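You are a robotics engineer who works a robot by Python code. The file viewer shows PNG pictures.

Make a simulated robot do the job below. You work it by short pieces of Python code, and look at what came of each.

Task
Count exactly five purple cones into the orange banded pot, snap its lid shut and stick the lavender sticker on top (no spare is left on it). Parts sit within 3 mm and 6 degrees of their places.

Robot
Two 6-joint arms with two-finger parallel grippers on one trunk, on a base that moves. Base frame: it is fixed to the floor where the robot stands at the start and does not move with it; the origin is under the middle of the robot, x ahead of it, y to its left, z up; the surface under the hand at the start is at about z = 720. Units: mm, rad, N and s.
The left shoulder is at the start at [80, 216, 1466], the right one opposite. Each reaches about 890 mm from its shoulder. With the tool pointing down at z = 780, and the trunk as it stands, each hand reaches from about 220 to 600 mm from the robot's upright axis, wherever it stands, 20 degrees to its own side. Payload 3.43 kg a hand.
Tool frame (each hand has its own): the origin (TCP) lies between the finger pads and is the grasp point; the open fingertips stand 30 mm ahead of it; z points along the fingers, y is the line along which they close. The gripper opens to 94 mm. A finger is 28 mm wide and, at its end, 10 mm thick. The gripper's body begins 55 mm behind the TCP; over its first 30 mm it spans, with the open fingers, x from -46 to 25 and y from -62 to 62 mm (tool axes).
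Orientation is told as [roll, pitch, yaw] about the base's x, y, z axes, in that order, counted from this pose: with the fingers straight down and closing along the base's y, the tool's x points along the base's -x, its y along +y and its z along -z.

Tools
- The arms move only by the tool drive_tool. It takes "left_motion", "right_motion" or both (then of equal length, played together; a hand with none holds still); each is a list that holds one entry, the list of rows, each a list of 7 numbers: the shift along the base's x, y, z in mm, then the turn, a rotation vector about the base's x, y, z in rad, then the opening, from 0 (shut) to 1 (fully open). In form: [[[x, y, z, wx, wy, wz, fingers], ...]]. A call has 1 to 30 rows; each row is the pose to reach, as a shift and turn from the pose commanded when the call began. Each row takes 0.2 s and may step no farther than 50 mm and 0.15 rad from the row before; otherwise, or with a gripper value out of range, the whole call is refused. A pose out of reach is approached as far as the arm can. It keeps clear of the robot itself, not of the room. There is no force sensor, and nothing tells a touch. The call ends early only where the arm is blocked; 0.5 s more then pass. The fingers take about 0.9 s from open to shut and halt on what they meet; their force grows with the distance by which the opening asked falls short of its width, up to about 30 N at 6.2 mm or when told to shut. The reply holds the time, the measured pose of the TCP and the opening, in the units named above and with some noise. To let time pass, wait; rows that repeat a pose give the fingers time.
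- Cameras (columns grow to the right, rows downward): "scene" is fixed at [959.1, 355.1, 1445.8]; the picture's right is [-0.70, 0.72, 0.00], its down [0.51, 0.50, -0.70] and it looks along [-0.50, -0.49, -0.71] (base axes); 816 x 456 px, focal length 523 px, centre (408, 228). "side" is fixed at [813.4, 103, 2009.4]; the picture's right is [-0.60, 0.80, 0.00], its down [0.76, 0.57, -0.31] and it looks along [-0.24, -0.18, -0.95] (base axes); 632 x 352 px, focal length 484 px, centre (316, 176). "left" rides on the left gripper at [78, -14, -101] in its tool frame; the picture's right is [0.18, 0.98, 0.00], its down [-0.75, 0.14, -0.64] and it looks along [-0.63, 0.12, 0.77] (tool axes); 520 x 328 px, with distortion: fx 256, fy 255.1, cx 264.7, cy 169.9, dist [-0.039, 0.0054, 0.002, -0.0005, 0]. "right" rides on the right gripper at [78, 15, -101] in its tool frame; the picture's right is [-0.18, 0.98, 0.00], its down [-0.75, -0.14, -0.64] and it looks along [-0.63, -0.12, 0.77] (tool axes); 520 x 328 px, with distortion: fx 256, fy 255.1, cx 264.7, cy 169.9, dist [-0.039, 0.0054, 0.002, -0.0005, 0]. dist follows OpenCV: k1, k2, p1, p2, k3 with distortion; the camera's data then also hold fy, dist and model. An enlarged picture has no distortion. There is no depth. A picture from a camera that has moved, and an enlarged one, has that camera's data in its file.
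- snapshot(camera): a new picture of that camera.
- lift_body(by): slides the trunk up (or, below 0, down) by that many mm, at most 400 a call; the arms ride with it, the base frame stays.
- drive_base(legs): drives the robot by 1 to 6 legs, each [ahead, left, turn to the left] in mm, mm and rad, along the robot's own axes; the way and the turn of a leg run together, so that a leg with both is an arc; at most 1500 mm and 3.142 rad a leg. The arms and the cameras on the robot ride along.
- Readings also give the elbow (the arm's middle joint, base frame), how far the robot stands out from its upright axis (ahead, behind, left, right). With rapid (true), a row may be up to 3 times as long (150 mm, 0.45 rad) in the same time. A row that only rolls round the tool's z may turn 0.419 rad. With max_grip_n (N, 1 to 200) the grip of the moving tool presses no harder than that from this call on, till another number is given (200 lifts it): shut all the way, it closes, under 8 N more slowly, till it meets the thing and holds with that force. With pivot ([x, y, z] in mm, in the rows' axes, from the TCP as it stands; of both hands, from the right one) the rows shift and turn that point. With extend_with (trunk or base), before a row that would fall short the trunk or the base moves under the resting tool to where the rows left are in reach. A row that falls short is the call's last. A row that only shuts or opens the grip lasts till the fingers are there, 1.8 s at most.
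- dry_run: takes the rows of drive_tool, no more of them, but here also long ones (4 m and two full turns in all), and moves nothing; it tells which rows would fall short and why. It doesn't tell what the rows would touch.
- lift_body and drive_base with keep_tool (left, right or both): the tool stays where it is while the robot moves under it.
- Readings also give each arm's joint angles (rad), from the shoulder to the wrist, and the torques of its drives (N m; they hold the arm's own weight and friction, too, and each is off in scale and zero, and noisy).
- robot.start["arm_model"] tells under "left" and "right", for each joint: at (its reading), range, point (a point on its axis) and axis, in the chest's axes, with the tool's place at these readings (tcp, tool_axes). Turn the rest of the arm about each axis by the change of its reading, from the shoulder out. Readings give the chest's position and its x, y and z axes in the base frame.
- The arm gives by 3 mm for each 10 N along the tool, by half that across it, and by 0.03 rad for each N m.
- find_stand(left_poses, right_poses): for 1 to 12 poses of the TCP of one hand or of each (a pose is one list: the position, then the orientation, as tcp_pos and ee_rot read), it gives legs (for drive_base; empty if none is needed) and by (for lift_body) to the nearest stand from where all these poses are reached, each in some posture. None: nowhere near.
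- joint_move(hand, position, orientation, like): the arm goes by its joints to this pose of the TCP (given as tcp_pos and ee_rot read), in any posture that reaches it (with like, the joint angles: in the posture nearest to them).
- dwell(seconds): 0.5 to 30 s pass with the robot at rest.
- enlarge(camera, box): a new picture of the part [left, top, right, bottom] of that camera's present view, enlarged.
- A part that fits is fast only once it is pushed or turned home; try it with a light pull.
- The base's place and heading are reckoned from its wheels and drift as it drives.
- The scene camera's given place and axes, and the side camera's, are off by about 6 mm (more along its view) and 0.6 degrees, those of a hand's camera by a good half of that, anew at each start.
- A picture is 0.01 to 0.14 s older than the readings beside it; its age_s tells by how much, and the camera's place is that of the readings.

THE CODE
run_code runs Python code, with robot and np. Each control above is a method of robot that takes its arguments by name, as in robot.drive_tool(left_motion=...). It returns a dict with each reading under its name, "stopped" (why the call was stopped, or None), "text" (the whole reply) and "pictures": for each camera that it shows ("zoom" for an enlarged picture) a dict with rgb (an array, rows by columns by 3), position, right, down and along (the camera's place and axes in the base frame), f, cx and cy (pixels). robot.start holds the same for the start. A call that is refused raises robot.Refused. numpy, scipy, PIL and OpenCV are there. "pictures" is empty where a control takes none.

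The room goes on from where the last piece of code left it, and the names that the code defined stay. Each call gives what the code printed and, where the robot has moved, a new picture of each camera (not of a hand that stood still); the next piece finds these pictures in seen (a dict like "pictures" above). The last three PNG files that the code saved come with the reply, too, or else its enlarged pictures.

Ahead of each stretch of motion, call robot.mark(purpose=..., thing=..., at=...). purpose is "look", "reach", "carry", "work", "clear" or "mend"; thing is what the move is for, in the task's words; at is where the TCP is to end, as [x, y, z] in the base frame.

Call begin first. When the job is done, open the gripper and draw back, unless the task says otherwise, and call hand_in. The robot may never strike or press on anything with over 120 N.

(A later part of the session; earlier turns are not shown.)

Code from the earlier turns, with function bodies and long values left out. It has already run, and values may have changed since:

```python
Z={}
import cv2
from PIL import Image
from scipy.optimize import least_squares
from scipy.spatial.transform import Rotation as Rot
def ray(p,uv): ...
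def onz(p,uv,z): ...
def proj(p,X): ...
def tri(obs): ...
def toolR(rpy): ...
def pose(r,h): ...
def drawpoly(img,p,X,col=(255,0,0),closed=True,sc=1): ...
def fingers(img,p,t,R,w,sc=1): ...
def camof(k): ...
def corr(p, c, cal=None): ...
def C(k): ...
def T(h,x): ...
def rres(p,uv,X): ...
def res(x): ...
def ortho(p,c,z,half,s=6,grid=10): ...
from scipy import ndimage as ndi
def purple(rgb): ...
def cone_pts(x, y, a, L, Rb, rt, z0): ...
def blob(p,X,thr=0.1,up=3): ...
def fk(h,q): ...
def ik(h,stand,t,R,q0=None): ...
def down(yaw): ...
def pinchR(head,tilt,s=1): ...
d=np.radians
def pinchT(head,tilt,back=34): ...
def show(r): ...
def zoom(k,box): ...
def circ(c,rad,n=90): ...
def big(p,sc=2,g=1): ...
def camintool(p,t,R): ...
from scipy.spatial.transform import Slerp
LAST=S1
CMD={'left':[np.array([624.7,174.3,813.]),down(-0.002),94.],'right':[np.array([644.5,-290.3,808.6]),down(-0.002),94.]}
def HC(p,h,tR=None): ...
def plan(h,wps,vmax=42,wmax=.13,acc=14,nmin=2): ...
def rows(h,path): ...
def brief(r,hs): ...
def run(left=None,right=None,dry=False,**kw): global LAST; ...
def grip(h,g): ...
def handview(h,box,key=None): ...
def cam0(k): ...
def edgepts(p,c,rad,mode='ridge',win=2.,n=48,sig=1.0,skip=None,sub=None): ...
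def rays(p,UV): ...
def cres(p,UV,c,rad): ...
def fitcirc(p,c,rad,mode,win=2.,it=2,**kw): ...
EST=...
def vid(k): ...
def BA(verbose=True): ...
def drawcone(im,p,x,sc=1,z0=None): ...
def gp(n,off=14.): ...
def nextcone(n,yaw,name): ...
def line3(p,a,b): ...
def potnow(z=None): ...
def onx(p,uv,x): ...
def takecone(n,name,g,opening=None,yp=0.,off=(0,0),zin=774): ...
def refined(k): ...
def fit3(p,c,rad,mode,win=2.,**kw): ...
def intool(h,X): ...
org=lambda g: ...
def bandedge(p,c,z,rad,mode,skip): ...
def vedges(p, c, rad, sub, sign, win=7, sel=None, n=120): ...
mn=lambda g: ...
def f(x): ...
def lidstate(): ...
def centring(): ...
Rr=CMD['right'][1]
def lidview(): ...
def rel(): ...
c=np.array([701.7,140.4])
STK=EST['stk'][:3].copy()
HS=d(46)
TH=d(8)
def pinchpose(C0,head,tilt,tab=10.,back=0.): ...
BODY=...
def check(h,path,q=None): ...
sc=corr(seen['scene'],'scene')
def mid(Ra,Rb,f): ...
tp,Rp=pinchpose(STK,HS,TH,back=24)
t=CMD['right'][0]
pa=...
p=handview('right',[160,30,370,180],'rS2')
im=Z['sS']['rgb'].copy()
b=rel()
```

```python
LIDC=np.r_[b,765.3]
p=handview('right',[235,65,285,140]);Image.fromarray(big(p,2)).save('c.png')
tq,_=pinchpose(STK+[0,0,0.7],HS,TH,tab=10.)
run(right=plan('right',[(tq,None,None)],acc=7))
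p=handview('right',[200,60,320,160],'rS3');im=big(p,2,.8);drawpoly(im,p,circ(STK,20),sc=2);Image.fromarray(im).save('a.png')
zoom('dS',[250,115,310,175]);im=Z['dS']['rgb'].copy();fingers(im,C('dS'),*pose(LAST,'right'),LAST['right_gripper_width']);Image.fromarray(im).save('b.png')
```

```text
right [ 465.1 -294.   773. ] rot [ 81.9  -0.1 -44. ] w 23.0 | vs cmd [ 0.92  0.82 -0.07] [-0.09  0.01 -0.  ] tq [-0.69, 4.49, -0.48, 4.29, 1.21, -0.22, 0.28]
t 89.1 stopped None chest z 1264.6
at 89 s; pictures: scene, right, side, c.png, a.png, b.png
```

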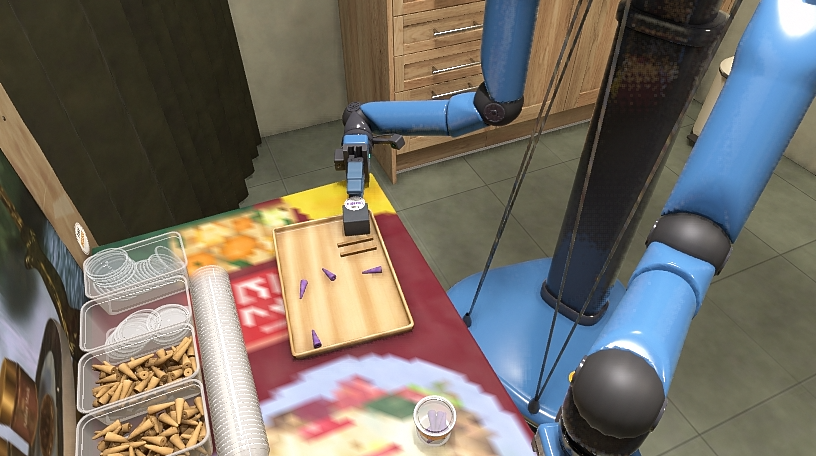

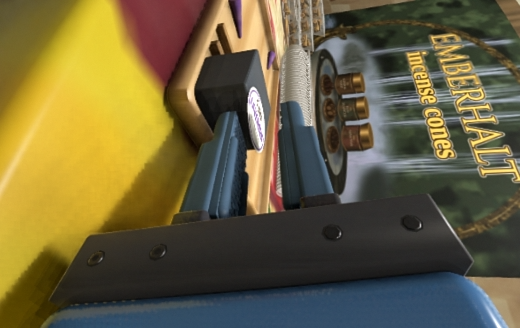

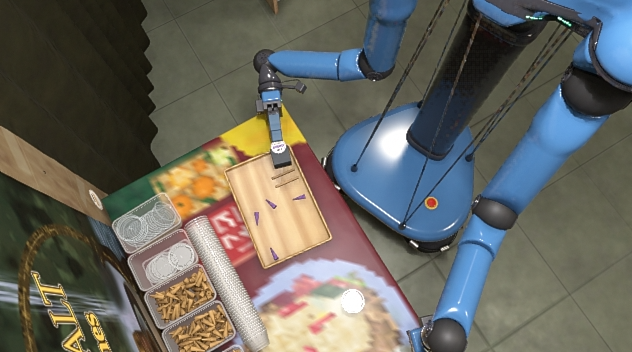

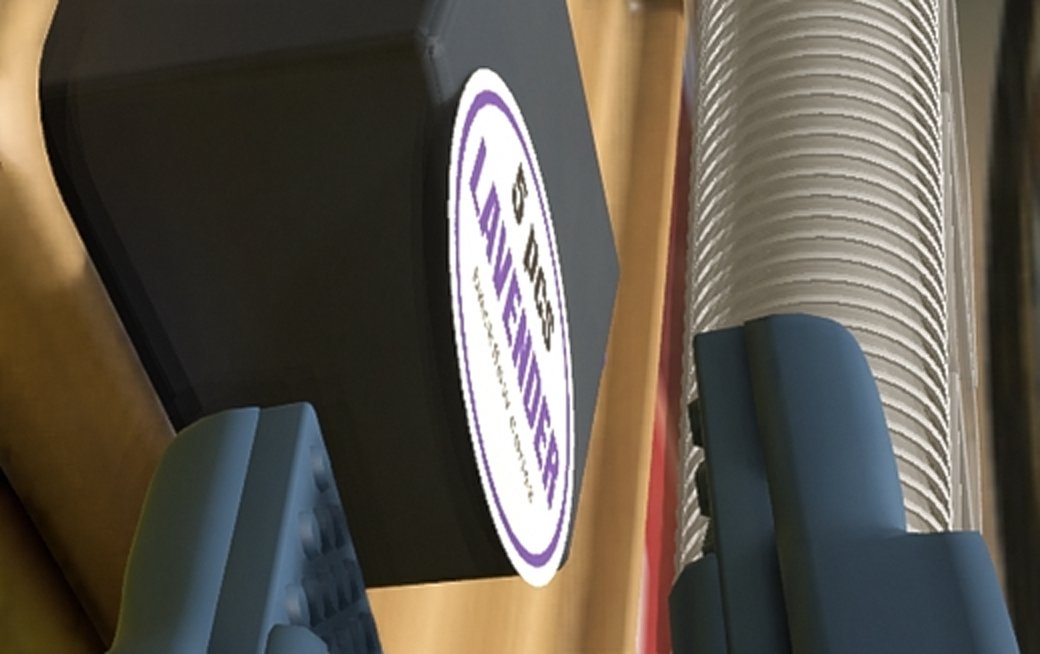

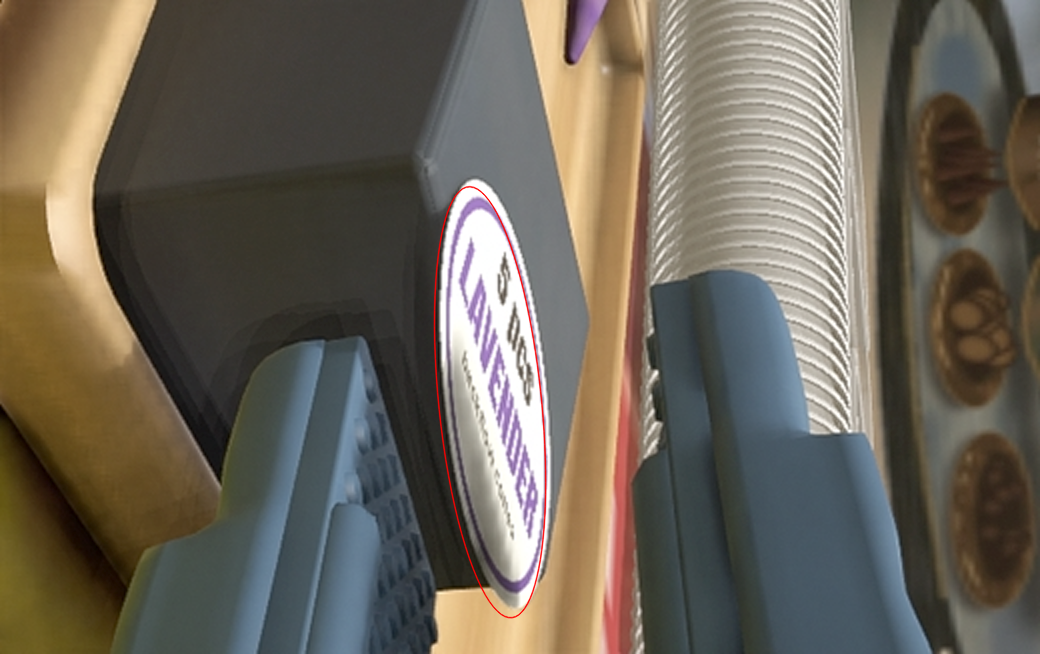

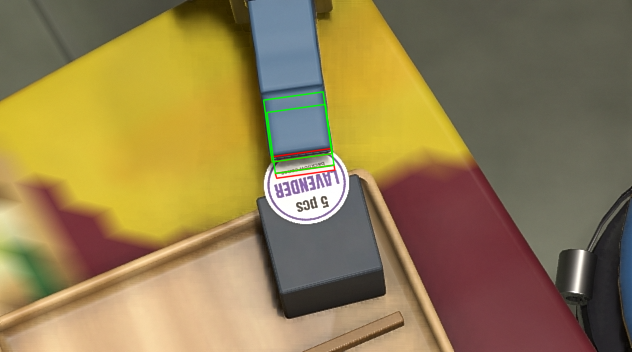

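```python
run(right=grip('right',0),max_grip_n=7.5)
p=handview('right',[200,60,320,160],'rS4');im=big(p,2,.8);Image.fromarray(im).save('a.png')
zoom('sS',[325,175,385,235]);Image.fromarray(Z['sS']['rgb']).save('b.png')
```

```text
right [ 465.2 -294.2  773.6] rot [ 81.9   0.  -44.1] w 0.6 | vs cmd [1.02 0.62 0.53] [-0.09  0.09 -0.06] tq [-0.6, 4.71, -0.32, 4.67, 1.2, -0.28, 0.32]
t 94.2 stopped None chest z 1264.6
at 94 s; pictures: scene, right, side, a.png, b.png
```

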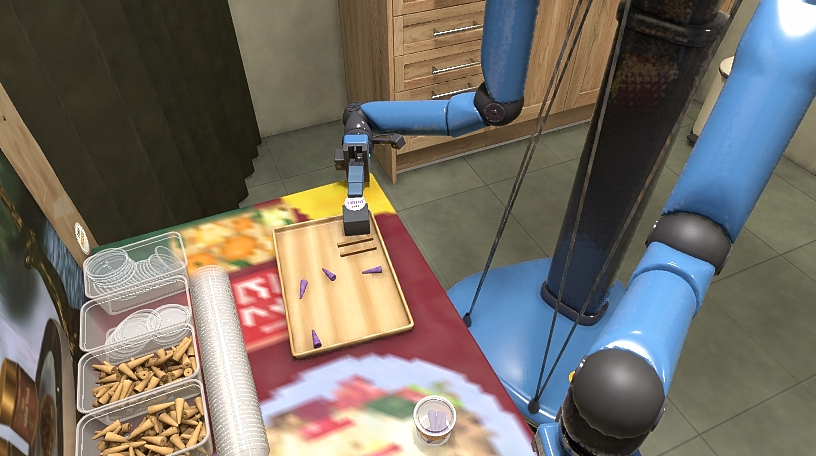

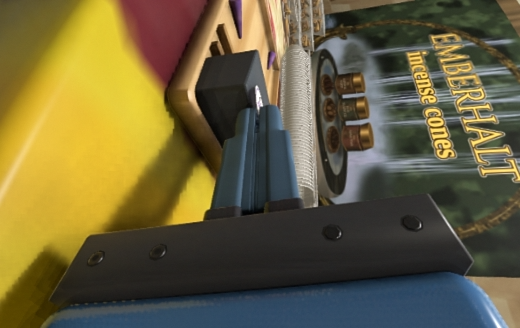

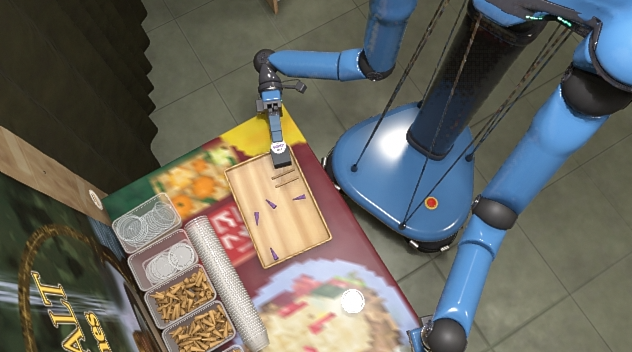

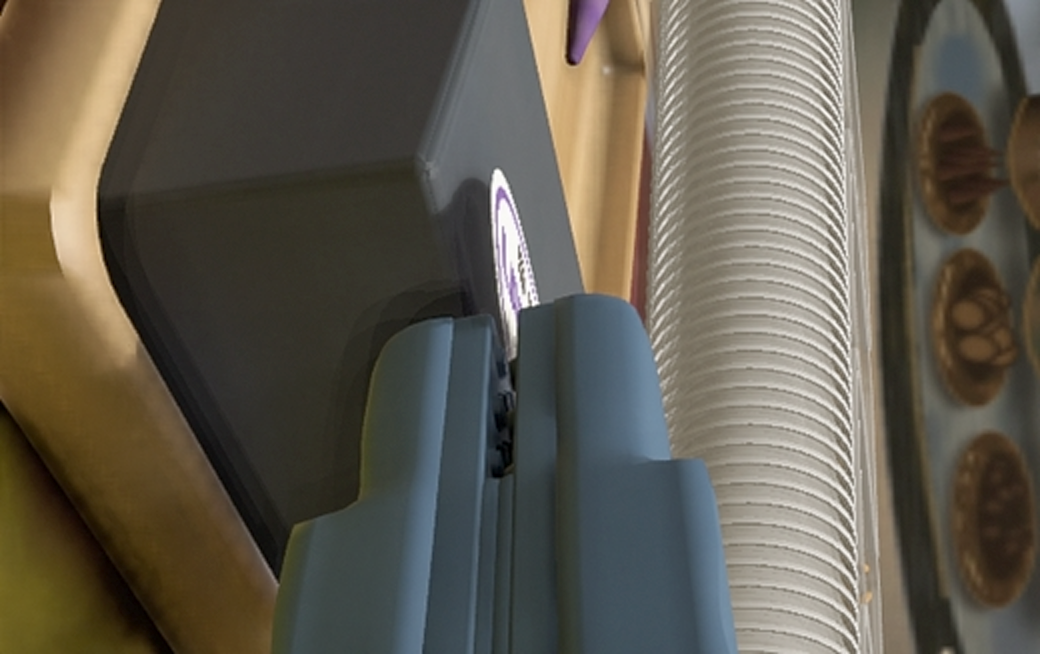

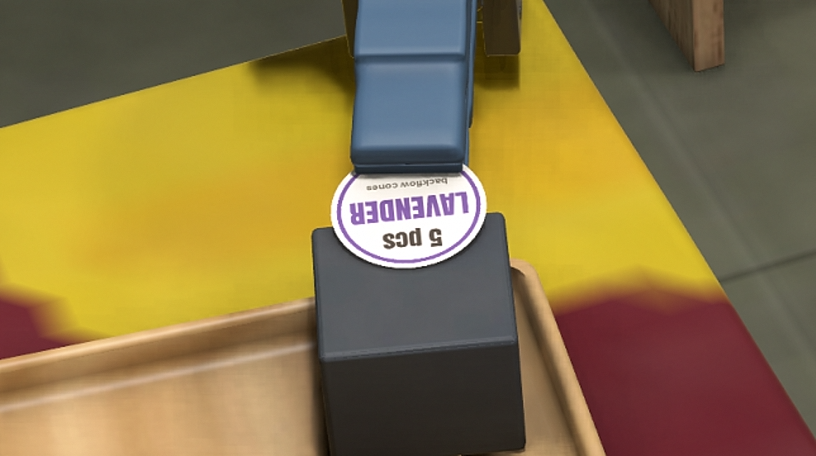

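```python
def ring(c,R,rad,n=72):
    a=np.linspace(0,2*np.pi,n,endpoint=False);return c+rad*(np.outer(np.cos(a),R[:,0])+np.outer(np.sin(a),R[:,2]))
def ringpts(p,c,R,rad=17.91,win=1.6,n=72,zmin=-8,mode='valley'):
    g=cv2.GaussianBlur(p['rgb'].astype(np.float32)[...,1],(0,0),.8);out=[];rs=np.arange(-win,win,.05)
    for a in np.linspace(0,2*np.pi,n,endpoint=False):
        if rad*np.sin(a)<zmin: continue
        uv=proj(p,c+np.outer(rad+rs,np.cos(a)*R[:,0]+np.sin(a)*R[:,2]));v=ndi.map_coordinates(g,[uv[:,1]-.5,uv[:,0]-.5],order=3);i=np.argmin(v)
        if 3<i<len(rs)-4 and min(v[:i].max(),v[i:].max())-v[i]>25: out.append(uv[i])
    return np.array(out)
def pres(p,UV,c,R,rad):
    D=rays(p,UV);n=R[:,1];X=p['position']+D*(((c-p['position'])@n)/(D@n))[:,None];return np.linalg.norm(X-c,axis=1)-rad
def fitsticker(views,c,R,free=False,zmin=-8):
    c=np.array(c,float);R0_=R.copy()
    for it in range(3):
        Es=[ringpts(p,c,R,win=2.0 if it==0 else 1.3,zmin=zmin) for p in views]
        def f(x):
            Rx=R0_@Rot.from_rotvec([x[3],0,x[4]]).as_matrix()
            return np.concatenate([pres(p,E,x[:3],Rx,17.91) for p,E in zip(views,Es) if len(E)]+[x[3:]*(1 if free else 30)])
        s=least_squares(f,np.r_[c,0,0],loss='cauchy',f_scale=.15);c=s.x[:3];R=R0_@Rot.from_rotvec([s.x[3],0,s.x[4]]).as_matrix()
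    print('sticker',c,'extra tilt',np.degrees(s.x[3:]),[len(E) for E in Es],np.median(np.abs(s.fun)).round(3));return c,R
zoom('dS',[255,125,305,170]);t,R=pose(LAST,'right')
c,Rs=fitsticker([C('sS'),C('dS')],t+R@[0,0,41],R,free=True);tm=(t+CMD['right'][0]+[1,.3,0])/2;ST=R.T@(c-tm);print('in tool',ST)
p=HC(Z['rS4'],'right');im=big(p,2,.8);drawpoly(im,p,ring(t+R@ST,Rs,20),sc=2);Image.fromarray(im).save('a.png')
TP=d(24);HP=d(46);Rq=pinchR(HP,TP);uh=np.array([np.cos(HP),np.sin(HP),0])
def placepose(ST,lift=0.):
    far=LIDC+uh*19.7+[0,0,lift];return far-Rq@(np.array([ST[0],0,ST[2]+20]))
tq=placepose(ST,7);t=CMD['right'][0];print(tq)
pa=plan('right',[(t+[0,0,12],None,None),(t+[22,8,36],None,None),([570,-150,825],Rq,None),(tq-uh*28+[-3,-12,14],None,None),(tq,None,None)],acc=10)
check('right',pa);run(right=pa,dry=True)
```

```text
sticker [ 491.64 -265.44  767.02] extra tilt [-0.43 -0.34] [47, 47] 0.045
in tool [ 1.11 -0.71 39.67]
[678.3  114.86 796.57]
[ 464. -295.  779.] w 0 err 0.0 q [ 1.1  -0.15  1.54  1.36 -1.87 -0.23] body low [ 454. -372.  734.] tip low [ 494. -284.  765.]
[ 468. -294.  794.] w 0 err 0.0 q [ 1.08 -0.16  1.62  1.36 -1.86 -0.17] body low [ 457. -371.  750.] tip low [ 497. -283.  779.]
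[ 486. -287.  809.] w 0 err 0.0 q [ 1.01 -0.16  1.69  1.35 -1.8  -0.09] body low [ 475. -365.  767.] tip low [ 515. -277.  793.]
[ 511. -263.  817.] w 0 err 0.0 q [ 0.89 -0.19  1.77  1.31 -1.69 -0.02] body low [ 497. -343.  778.] tip low [ 539. -254.  799.]
[ 533. -228.  821.] w 0 err 0.0 q [ 0.73 -0.22  1.85  1.26 -1.56  0.06] body low [ 518. -309.  787.] tip low [ 560. -219.  803.]
[ 551. -191.  824.] w 0 err 0.0 q [ 0.57 -0.24  1.9   1.19 -1.42  0.16] body low [ 535. -274.  793.] tip low [ 578. -183.  804.]
[ 568. -153.  825.] w 0 err 0.0 q [ 0.4  -0.24  1.94  1.1  -1.3   0.27] body low [ 551. -237.  798.] tip low [ 595. -146.  804.]
[ 585. -115.  825.] w 0 err 0.0 q [ 0.25 -0.24  1.94  1.04 -1.16  0.35] body low [ 568. -199.  798.] tip low [ 611. -108.  803.]
[598. -76. 824.] w 0 err 0.0 q [ 0.1  -0.22  1.92  0.99 -1.04  0.44] body low [ 581. -160.  797.] tip low [625. -69. 802.]
[611. -36. 822.] w 0 err 0.0 q [-0.04 -0.19  1.88  0.91 -0.92  0.54] body low [ 594. -120.  795.] tip low [637. -29. 800.]
[623.   3. 819.] w 0 err 0.0 q [-0.17 -0.14  1.83  0.83 -0.82  0.64] body low [606. -81. 792.] tip low [650.  10. 798.]
[636.  39. 816.] w 0 err 0.0 q [-0.27 -0.09  1.77  0.76 -0.74  0.73] body low [619. -45. 789.] tip low [662.  46. 795.]
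[648.  68. 813.] w 0 err 0.0 q [-0.34 -0.03  1.7   0.7  -0.69  0.8 ] body low [631. -16. 786.] tip low [675.  75. 791.]
[660.  90. 809.] w 0 err 0.0 q [-0.39  0.02  1.63  0.66 -0.64  0.83] body low [643.   6. 782.] tip low [686.  97. 788.]
[670. 104. 803.] w 0 err 0.0 q [-0.41  0.06  1.56  0.66 -0.61  0.84] body low [653.  20. 776.] tip low [696. 111. 781.]
[676. 112. 798.] w 0 err 0.0 q [-0.43  0.09  1.52  0.66 -0.59  0.84] body low [659.  28. 771.] tip low [702. 119. 777.]
[678. 115. 797.] w 0 err 0.0 q [-0.43  0.1   1.5   0.66 -0.58  0.84] body low [661.  31. 770.] tip low [705. 122. 775.]
17 rows; every row is in reach
at 94 s; pictures: scene, side, a.png
```

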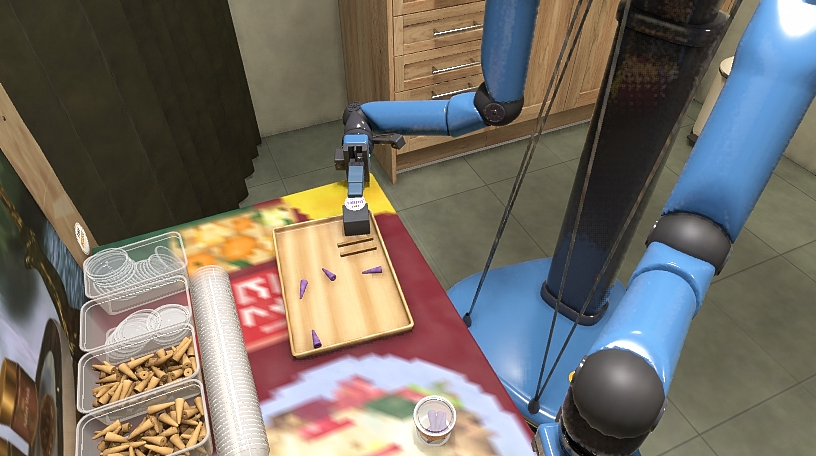

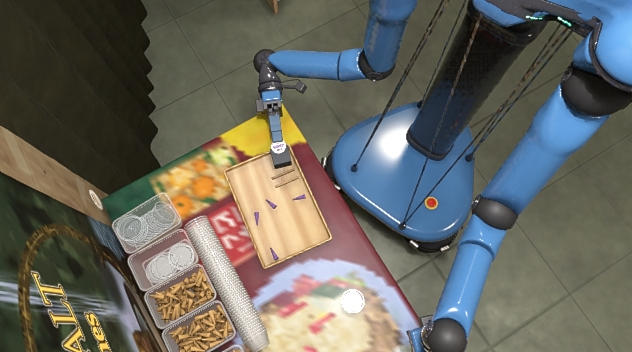

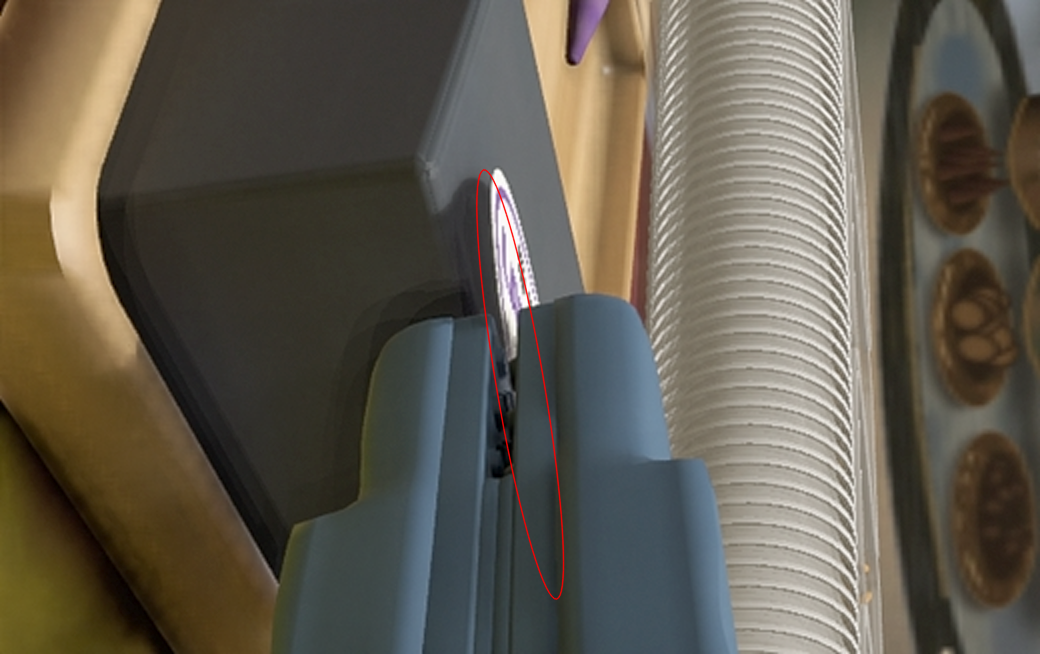

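```python
ST=np.array([1.1,0.,39.9]);tq=placepose(ST,7)-[0.6,0.2,0];t=CMD['right'][0]
pa=plan('right',[(t+[0,0,12],None,None),(t+[26,6,36],None,None),([588,-165,825],Rq,None),(tq-uh*28+[-2,-12,14],None,None),(tq,None,None)],acc=10)
run(right=pa,dry=True)
robot.mark(purpose='carry',thing='lavender sticker',at=list(placepose(ST)))
run(right=pa,max_grip_n=12)
def stickview(free=False):
    zoom('sT',[400,385,470,445]);zoom('dT',[325,275,380,322]);t,R=pose(LAST,'right')
    c,Rs=fitsticker([C('sT'),C('dT')],t+R@ST,R,free=free,zmin=-5)
    far=c+Rs[:,2]*20;print('in tool',R.T@(c-t),'far edge - lid centre (along, left, up)',np.array([uh,np.cross([0,0,1],uh),[0,0,1]])@(far-LIDC))
    ims=[]
    for k in ['sT','dT']:
        im=Z[k]['rgb'].copy();drawpoly(im,C(k),ring(c,Rs,20));drawpoly(im,C(k),circ(LIDC,29.02),(0,0,255));ims.append(cv2.resize(im,(816,456)))
    Image.fromarray(np.vstack(ims)).save('b.png')
    p=handview('right',[190,45,330,150]);im=big(p,2,.9);drawpoly(im,p,circ(LIDC,29.02),(0,0,255),sc=2);Image.fromarray(im).save('a.png')
    return c,Rs
c,Rs=stickview()
```

```text
18 rows; every row is in reach
right [678.8 115.1 797. ] rot [ 65.8   0.3 -43.9] w 0.6 | vs cmd [1.25 0.59 0.34] [0.04 0.36 0.11] tq [-0.66, 10.58, -0.69, 6.55, 0.5, 0.85, 0.37]
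t 98.1 stopped None chest z 1264.6
sticker [703.6  142.07 780.28] extra tilt [ 0.03 -0.07] [43, 43] 0.052
in tool [ 0.75 -0.23 40.27] far edge - lid centre (along, left, up) [20.57 -0.32  6.76]
at 98 s; pictures: scene, right, side, b.png, a.png
```

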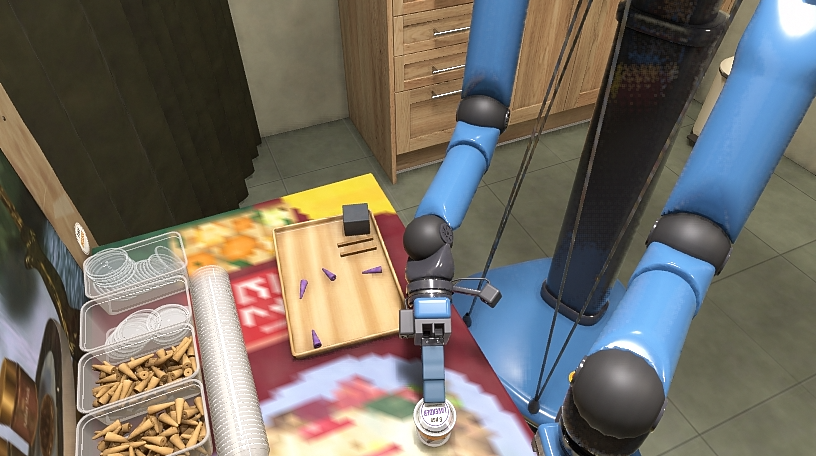

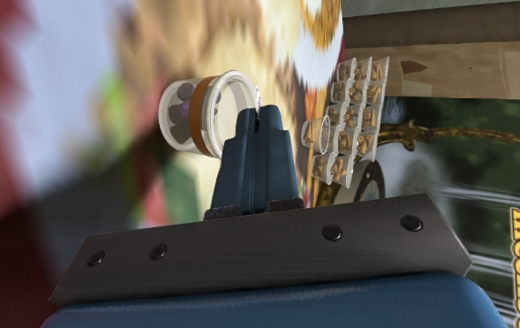

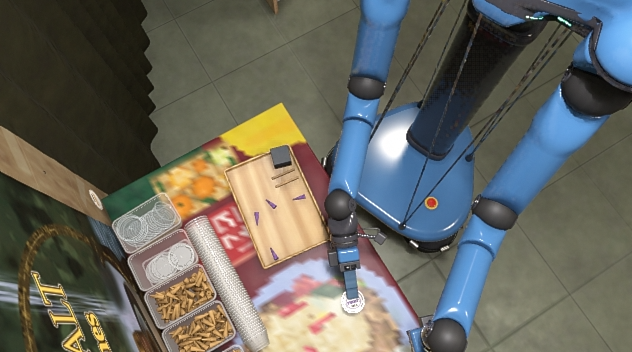

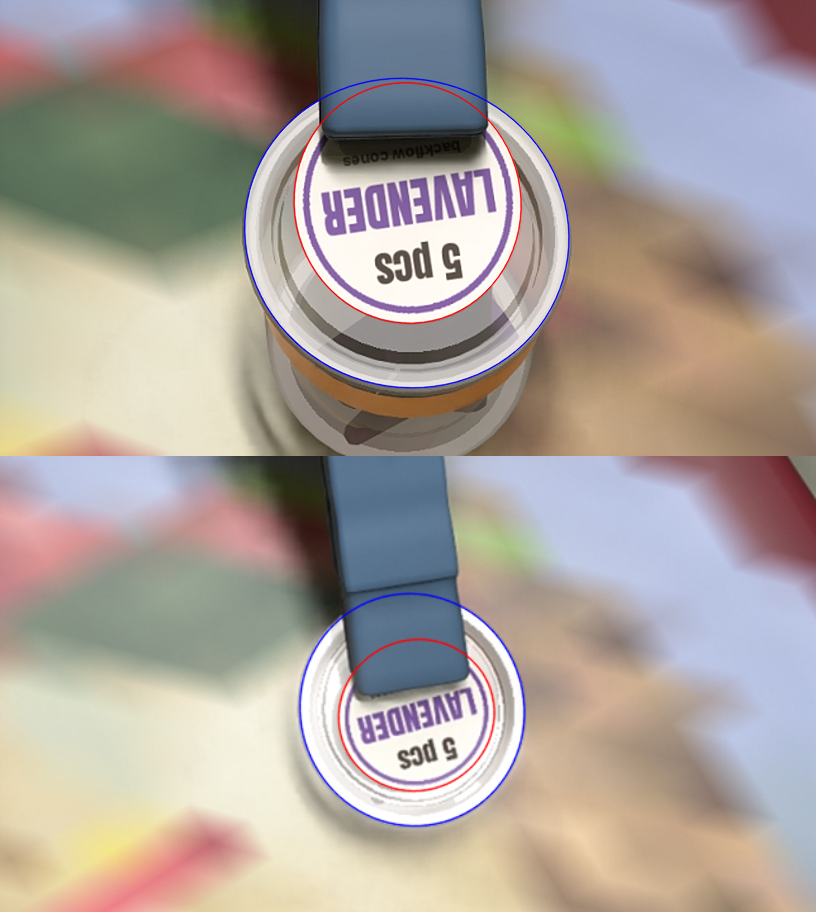

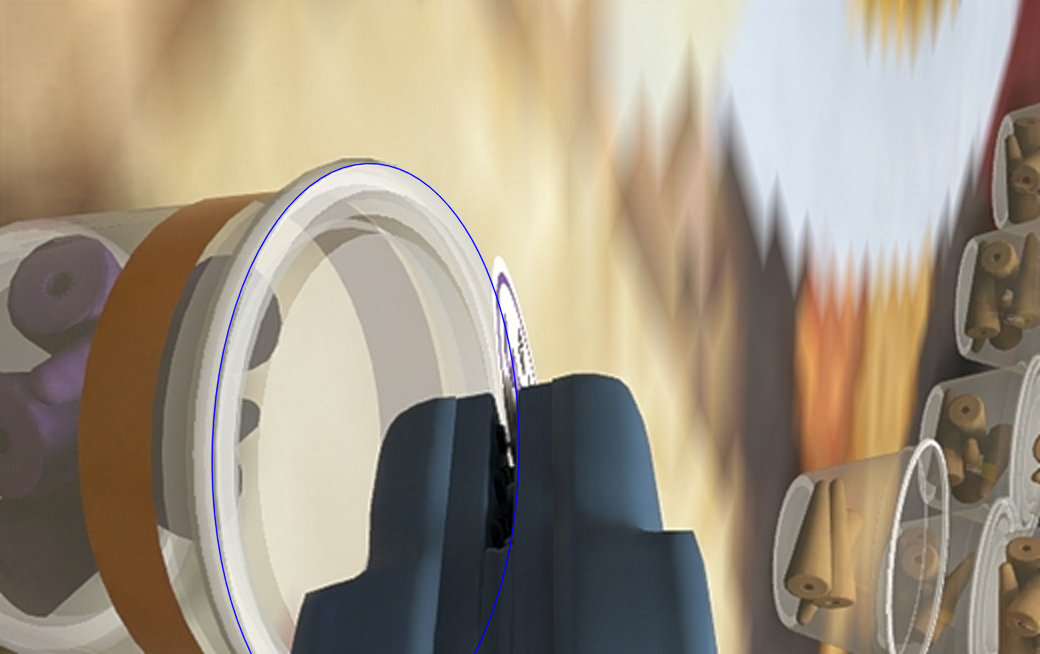

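```python
ul=np.cross([0,0,1],uh);t0=CMD['right'][0].copy();dxy=-1.0*uh+0.3*ul;Rq=CMD['right'][1]
run(right=[(t0+dxy*.7+[0,0,-1.5],Rq,0),(t0+dxy+[0,0,-4],Rq,0),(t0+dxy+[0,0,-5.9],Rq,0),(t0+dxy+[0,0,-6.6],Rq,0)])
c,Rs=stickview(True)
```

```text
right [677.3 115.7 790.5] rot [ 65.8   0.3 -43.9] w 0.6 | vs cmd [0.66 1.7  0.44] [0.04 0.36 0.11] tq [-0.58, 11.47, -0.67, 6.2, 0.6, 0.94, 0.23]
t 99.1 stopped None chest z 1264.6
sticker [702.86 141.3  773.76] extra tilt [-0.9  -0.66] [43, 43] 0.045
in tool [-0.75 -0.42 39.85] far edge - lid centre (along, left, up) [19.63 -0.32  0.54]
at 99 s; pictures: scene, right, side, b.png, a.png
```

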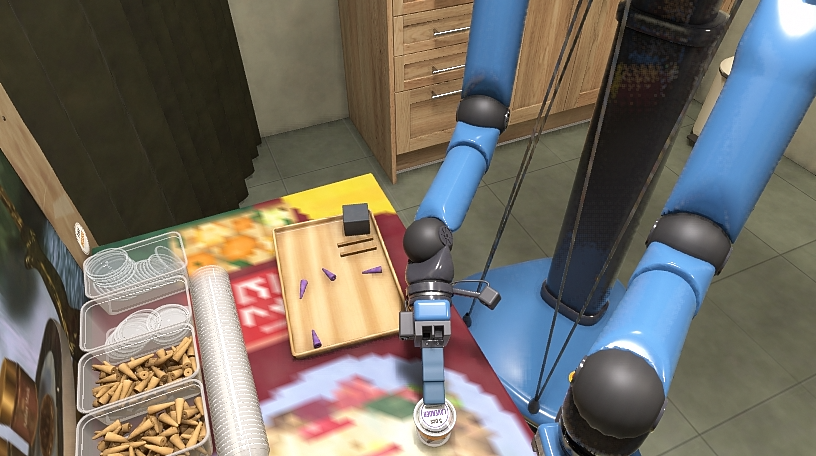

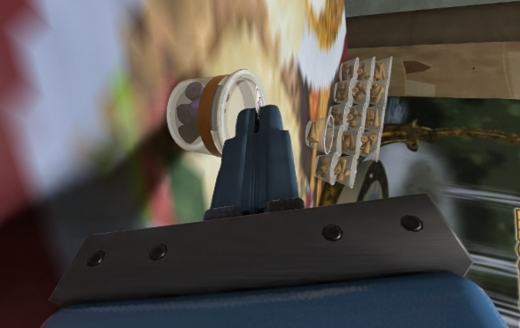

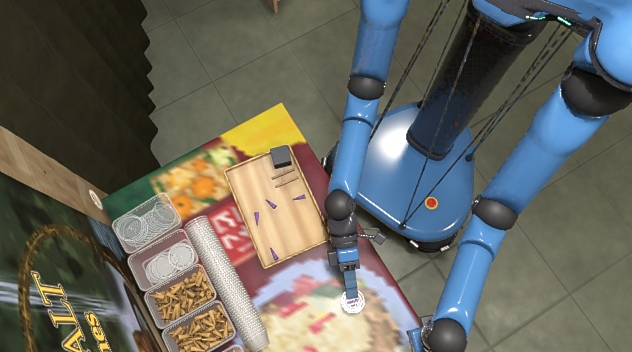

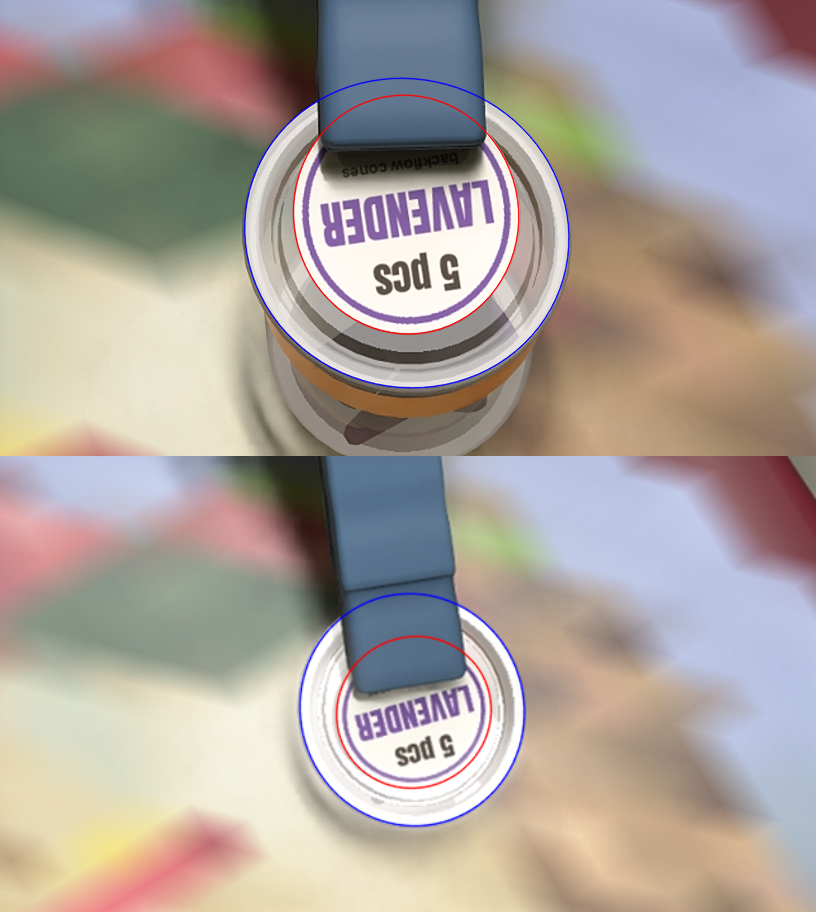

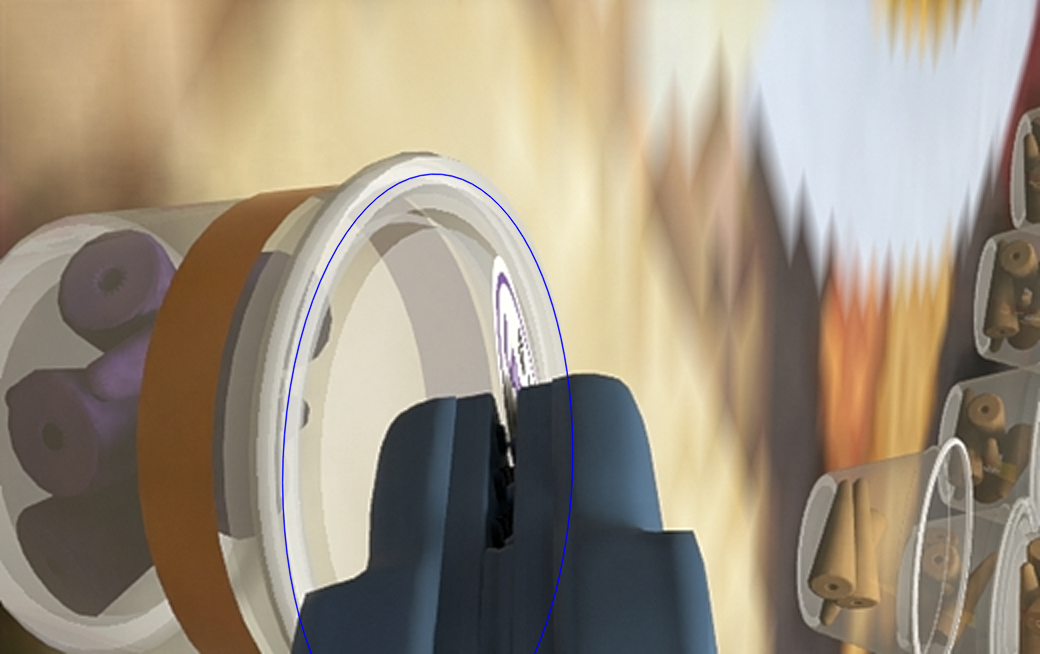

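```python
Rl=down(HP-np.pi);pin=LIDC+uh*26.8+[-.3,-.3,30+9]
t=CMD['left'][0]
pl=plan('left',[([715,225,818],Rl,0),(pin+uh*6+[0,8,8],None,None),(pin,None,None)],acc=9)
run(left=pl,dry=True)
robot.mark(purpose='reach',thing='lavender sticker',at=list(pin-[0,0,7]))
run(left=pl,max_grip_n=20)
def twoviews():
    p=handview('right',[190,30,330,135]);im=big(p,2,.9);fingers(im,p,*pose(LAST,'left'),0,2);Image.fromarray(im).save('a.png')
    p=handview('left',[180,70,350,180]);im=big(p,2,.9);drawpoly(im,p,circ(LIDC,29.02),(0,0,255),sc=2);drawpoly(im,p,circ(LIDC,20),sc=2);Image.fromarray(im).save('b.png')
twoviews()
```

```text
10 rows; every row is in reach
left [720.8 159.8 805.3] rot [  -0.2    0.  -134.2] w 0.2 | vs cmd [0.8  0.15 1.  ] [ 0.12  0.12 -0.19] tq [-1.61, 18.55, -1.18, 6.87, 0.32, -0.2, 0.16]
t 101.3 stopped None chest z 1264.6
at 101 s; pictures: scene, left, side, a.png, b.png
```

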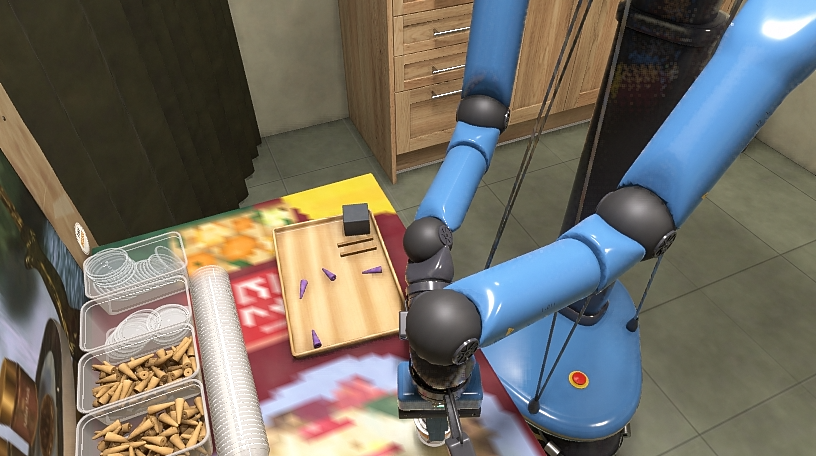

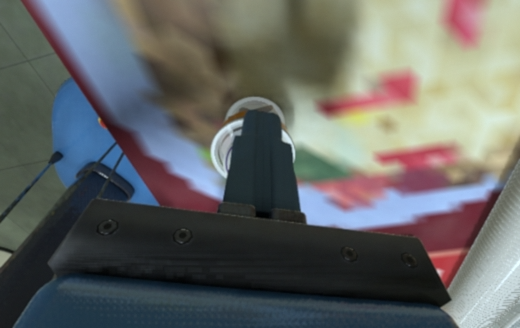

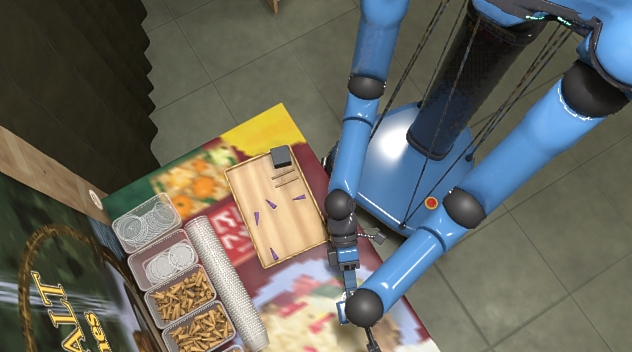

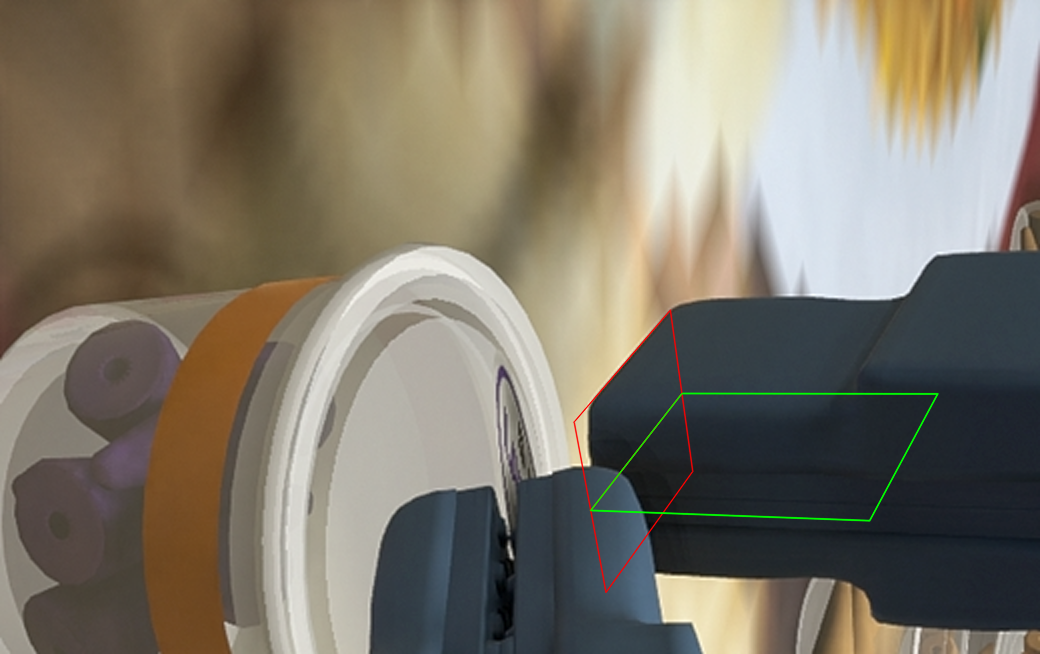

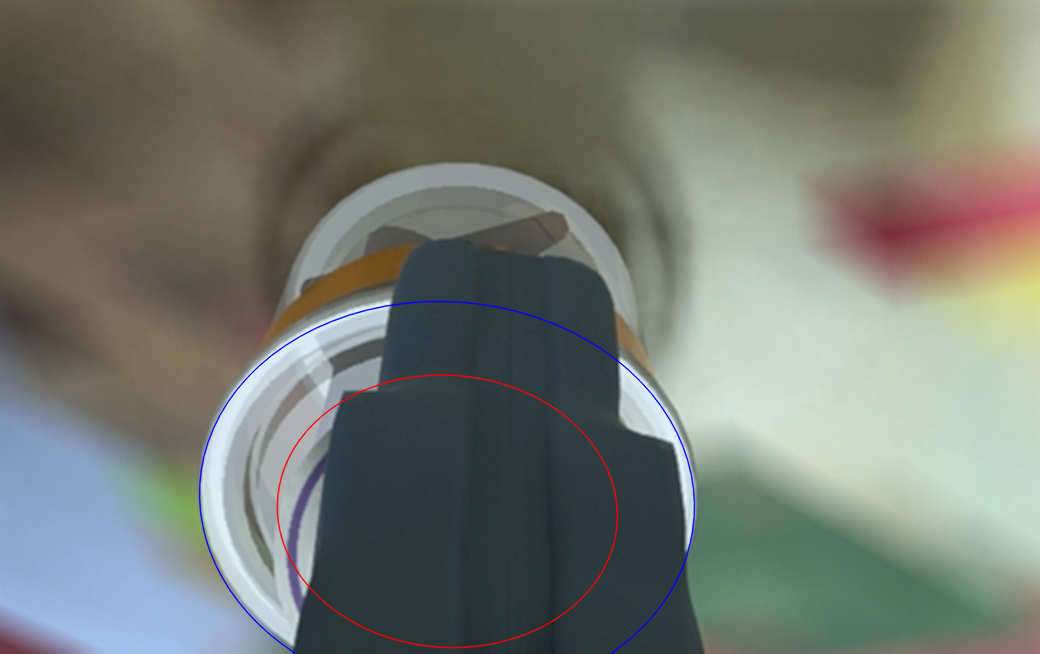

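```python
t0=CMD['left'][0].copy();t0[:2]-=uh[:2]*0.5
robot.mark(purpose='work',thing='lavender sticker',at=[*t0[:2],797.5])
run(left=[(np.r_[t0[:2],z],Rl,0) for z in (802.5,799.5,797,795,794)])
twoviews()
```

```text
left [719.8 160.4 797.6] rot [  -0.1    0.  -134.2] w 0.2 | vs cmd [0.14 1.11 3.6 ] [ 0.08  0.08 -0.19] tq [-3.35, 13.83, -1.29, 4.04, 0.61, 0.23, 0.25]
t 102.5 stopped None chest z 1266.3
at 103 s; pictures: scene, left, side, a.png, b.png
```

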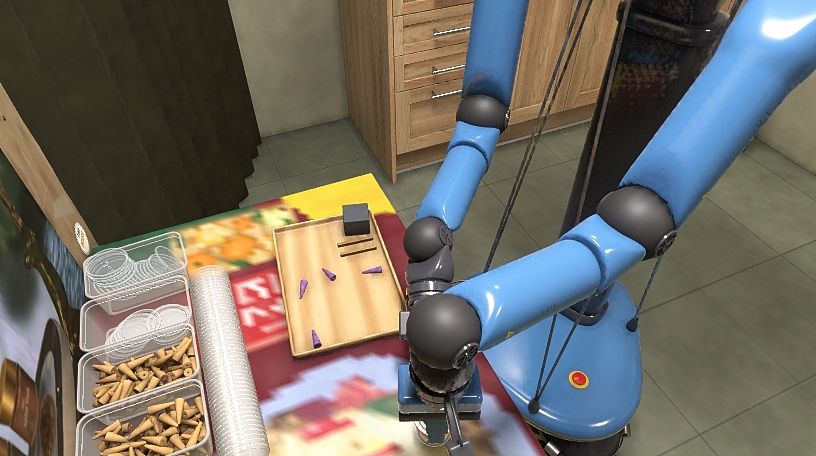

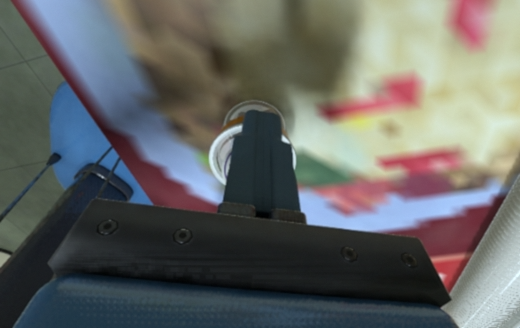

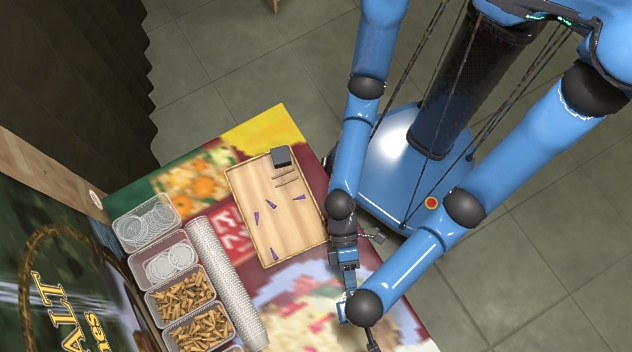

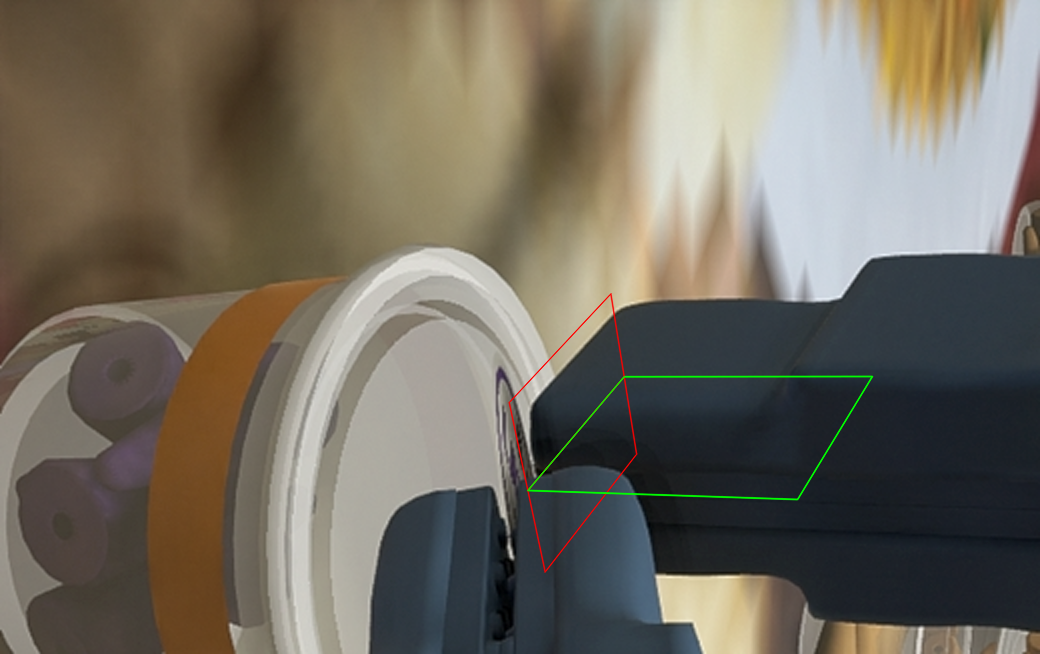

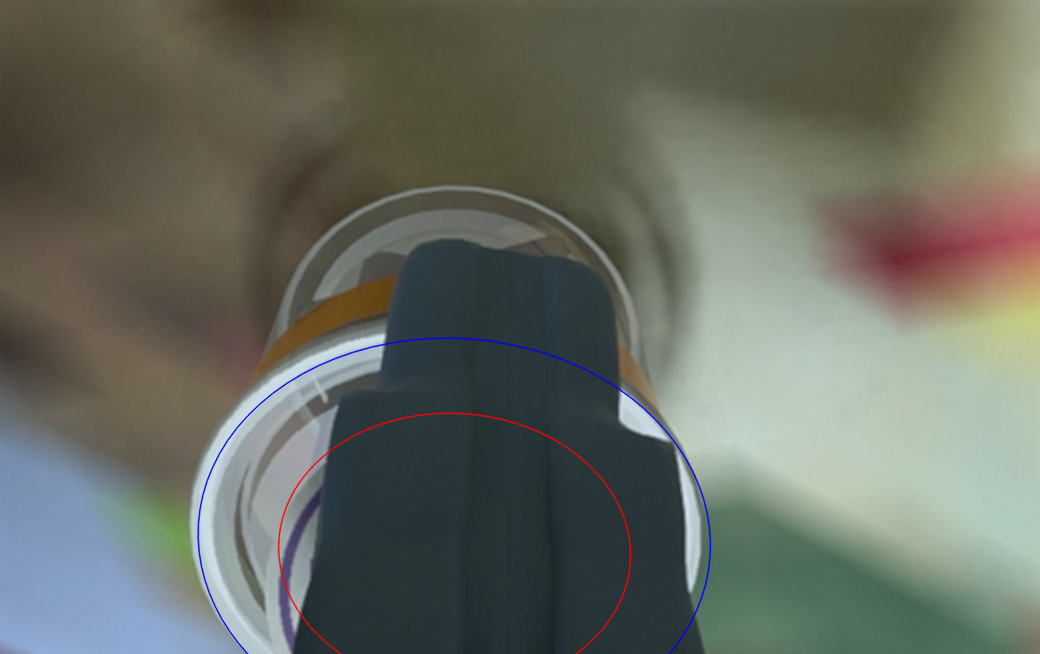

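```python
t0=CMD['right'][0].copy()
robot.mark(purpose='clear',thing='lavender sticker',at=list(t0-uh*30+[0,0,4]))
run(right=grip('right',4.5))
p=handview('right',[190,30,330,135]);Image.fromarray(big(p,2,.9)).save('c.png')
run(right=[(t0-uh*s+[0,0,z],Rq,4.5) for s,z in [(1.5,0.1),(4,.3),(7,.5),(10,.7),(13.5,1),(18,1.5),(24,2.5),(28,3.5),(30,4)]])
twoviews()
```

```text
right [676.8 113.  790.8] rot [ 66.    0.1 -44. ] w 5.3 | vs cmd [ 0.16 -1.    0.74] [ 0.08  0.08 -0.  ] tq [-0.27, 12.55, -0.22, 6.75, 0.72, 1.01, 0.27]
t 103.9 stopped None chest z 1266.2
right [656.9  92.5 793.1] rot [ 66.    0.1 -44. ] w 5.6 | vs cmd [ 1.1   0.08 -0.96] [ 0.08  0.08 -0.  ] tq [-0.43, 9.79, -0.47, 6.35, 0.6, 0.89, 0.29]
t 106.1 stopped None chest z 1266.2
at 106 s; pictures: scene, right, side, c.png, a.png, b.png
```

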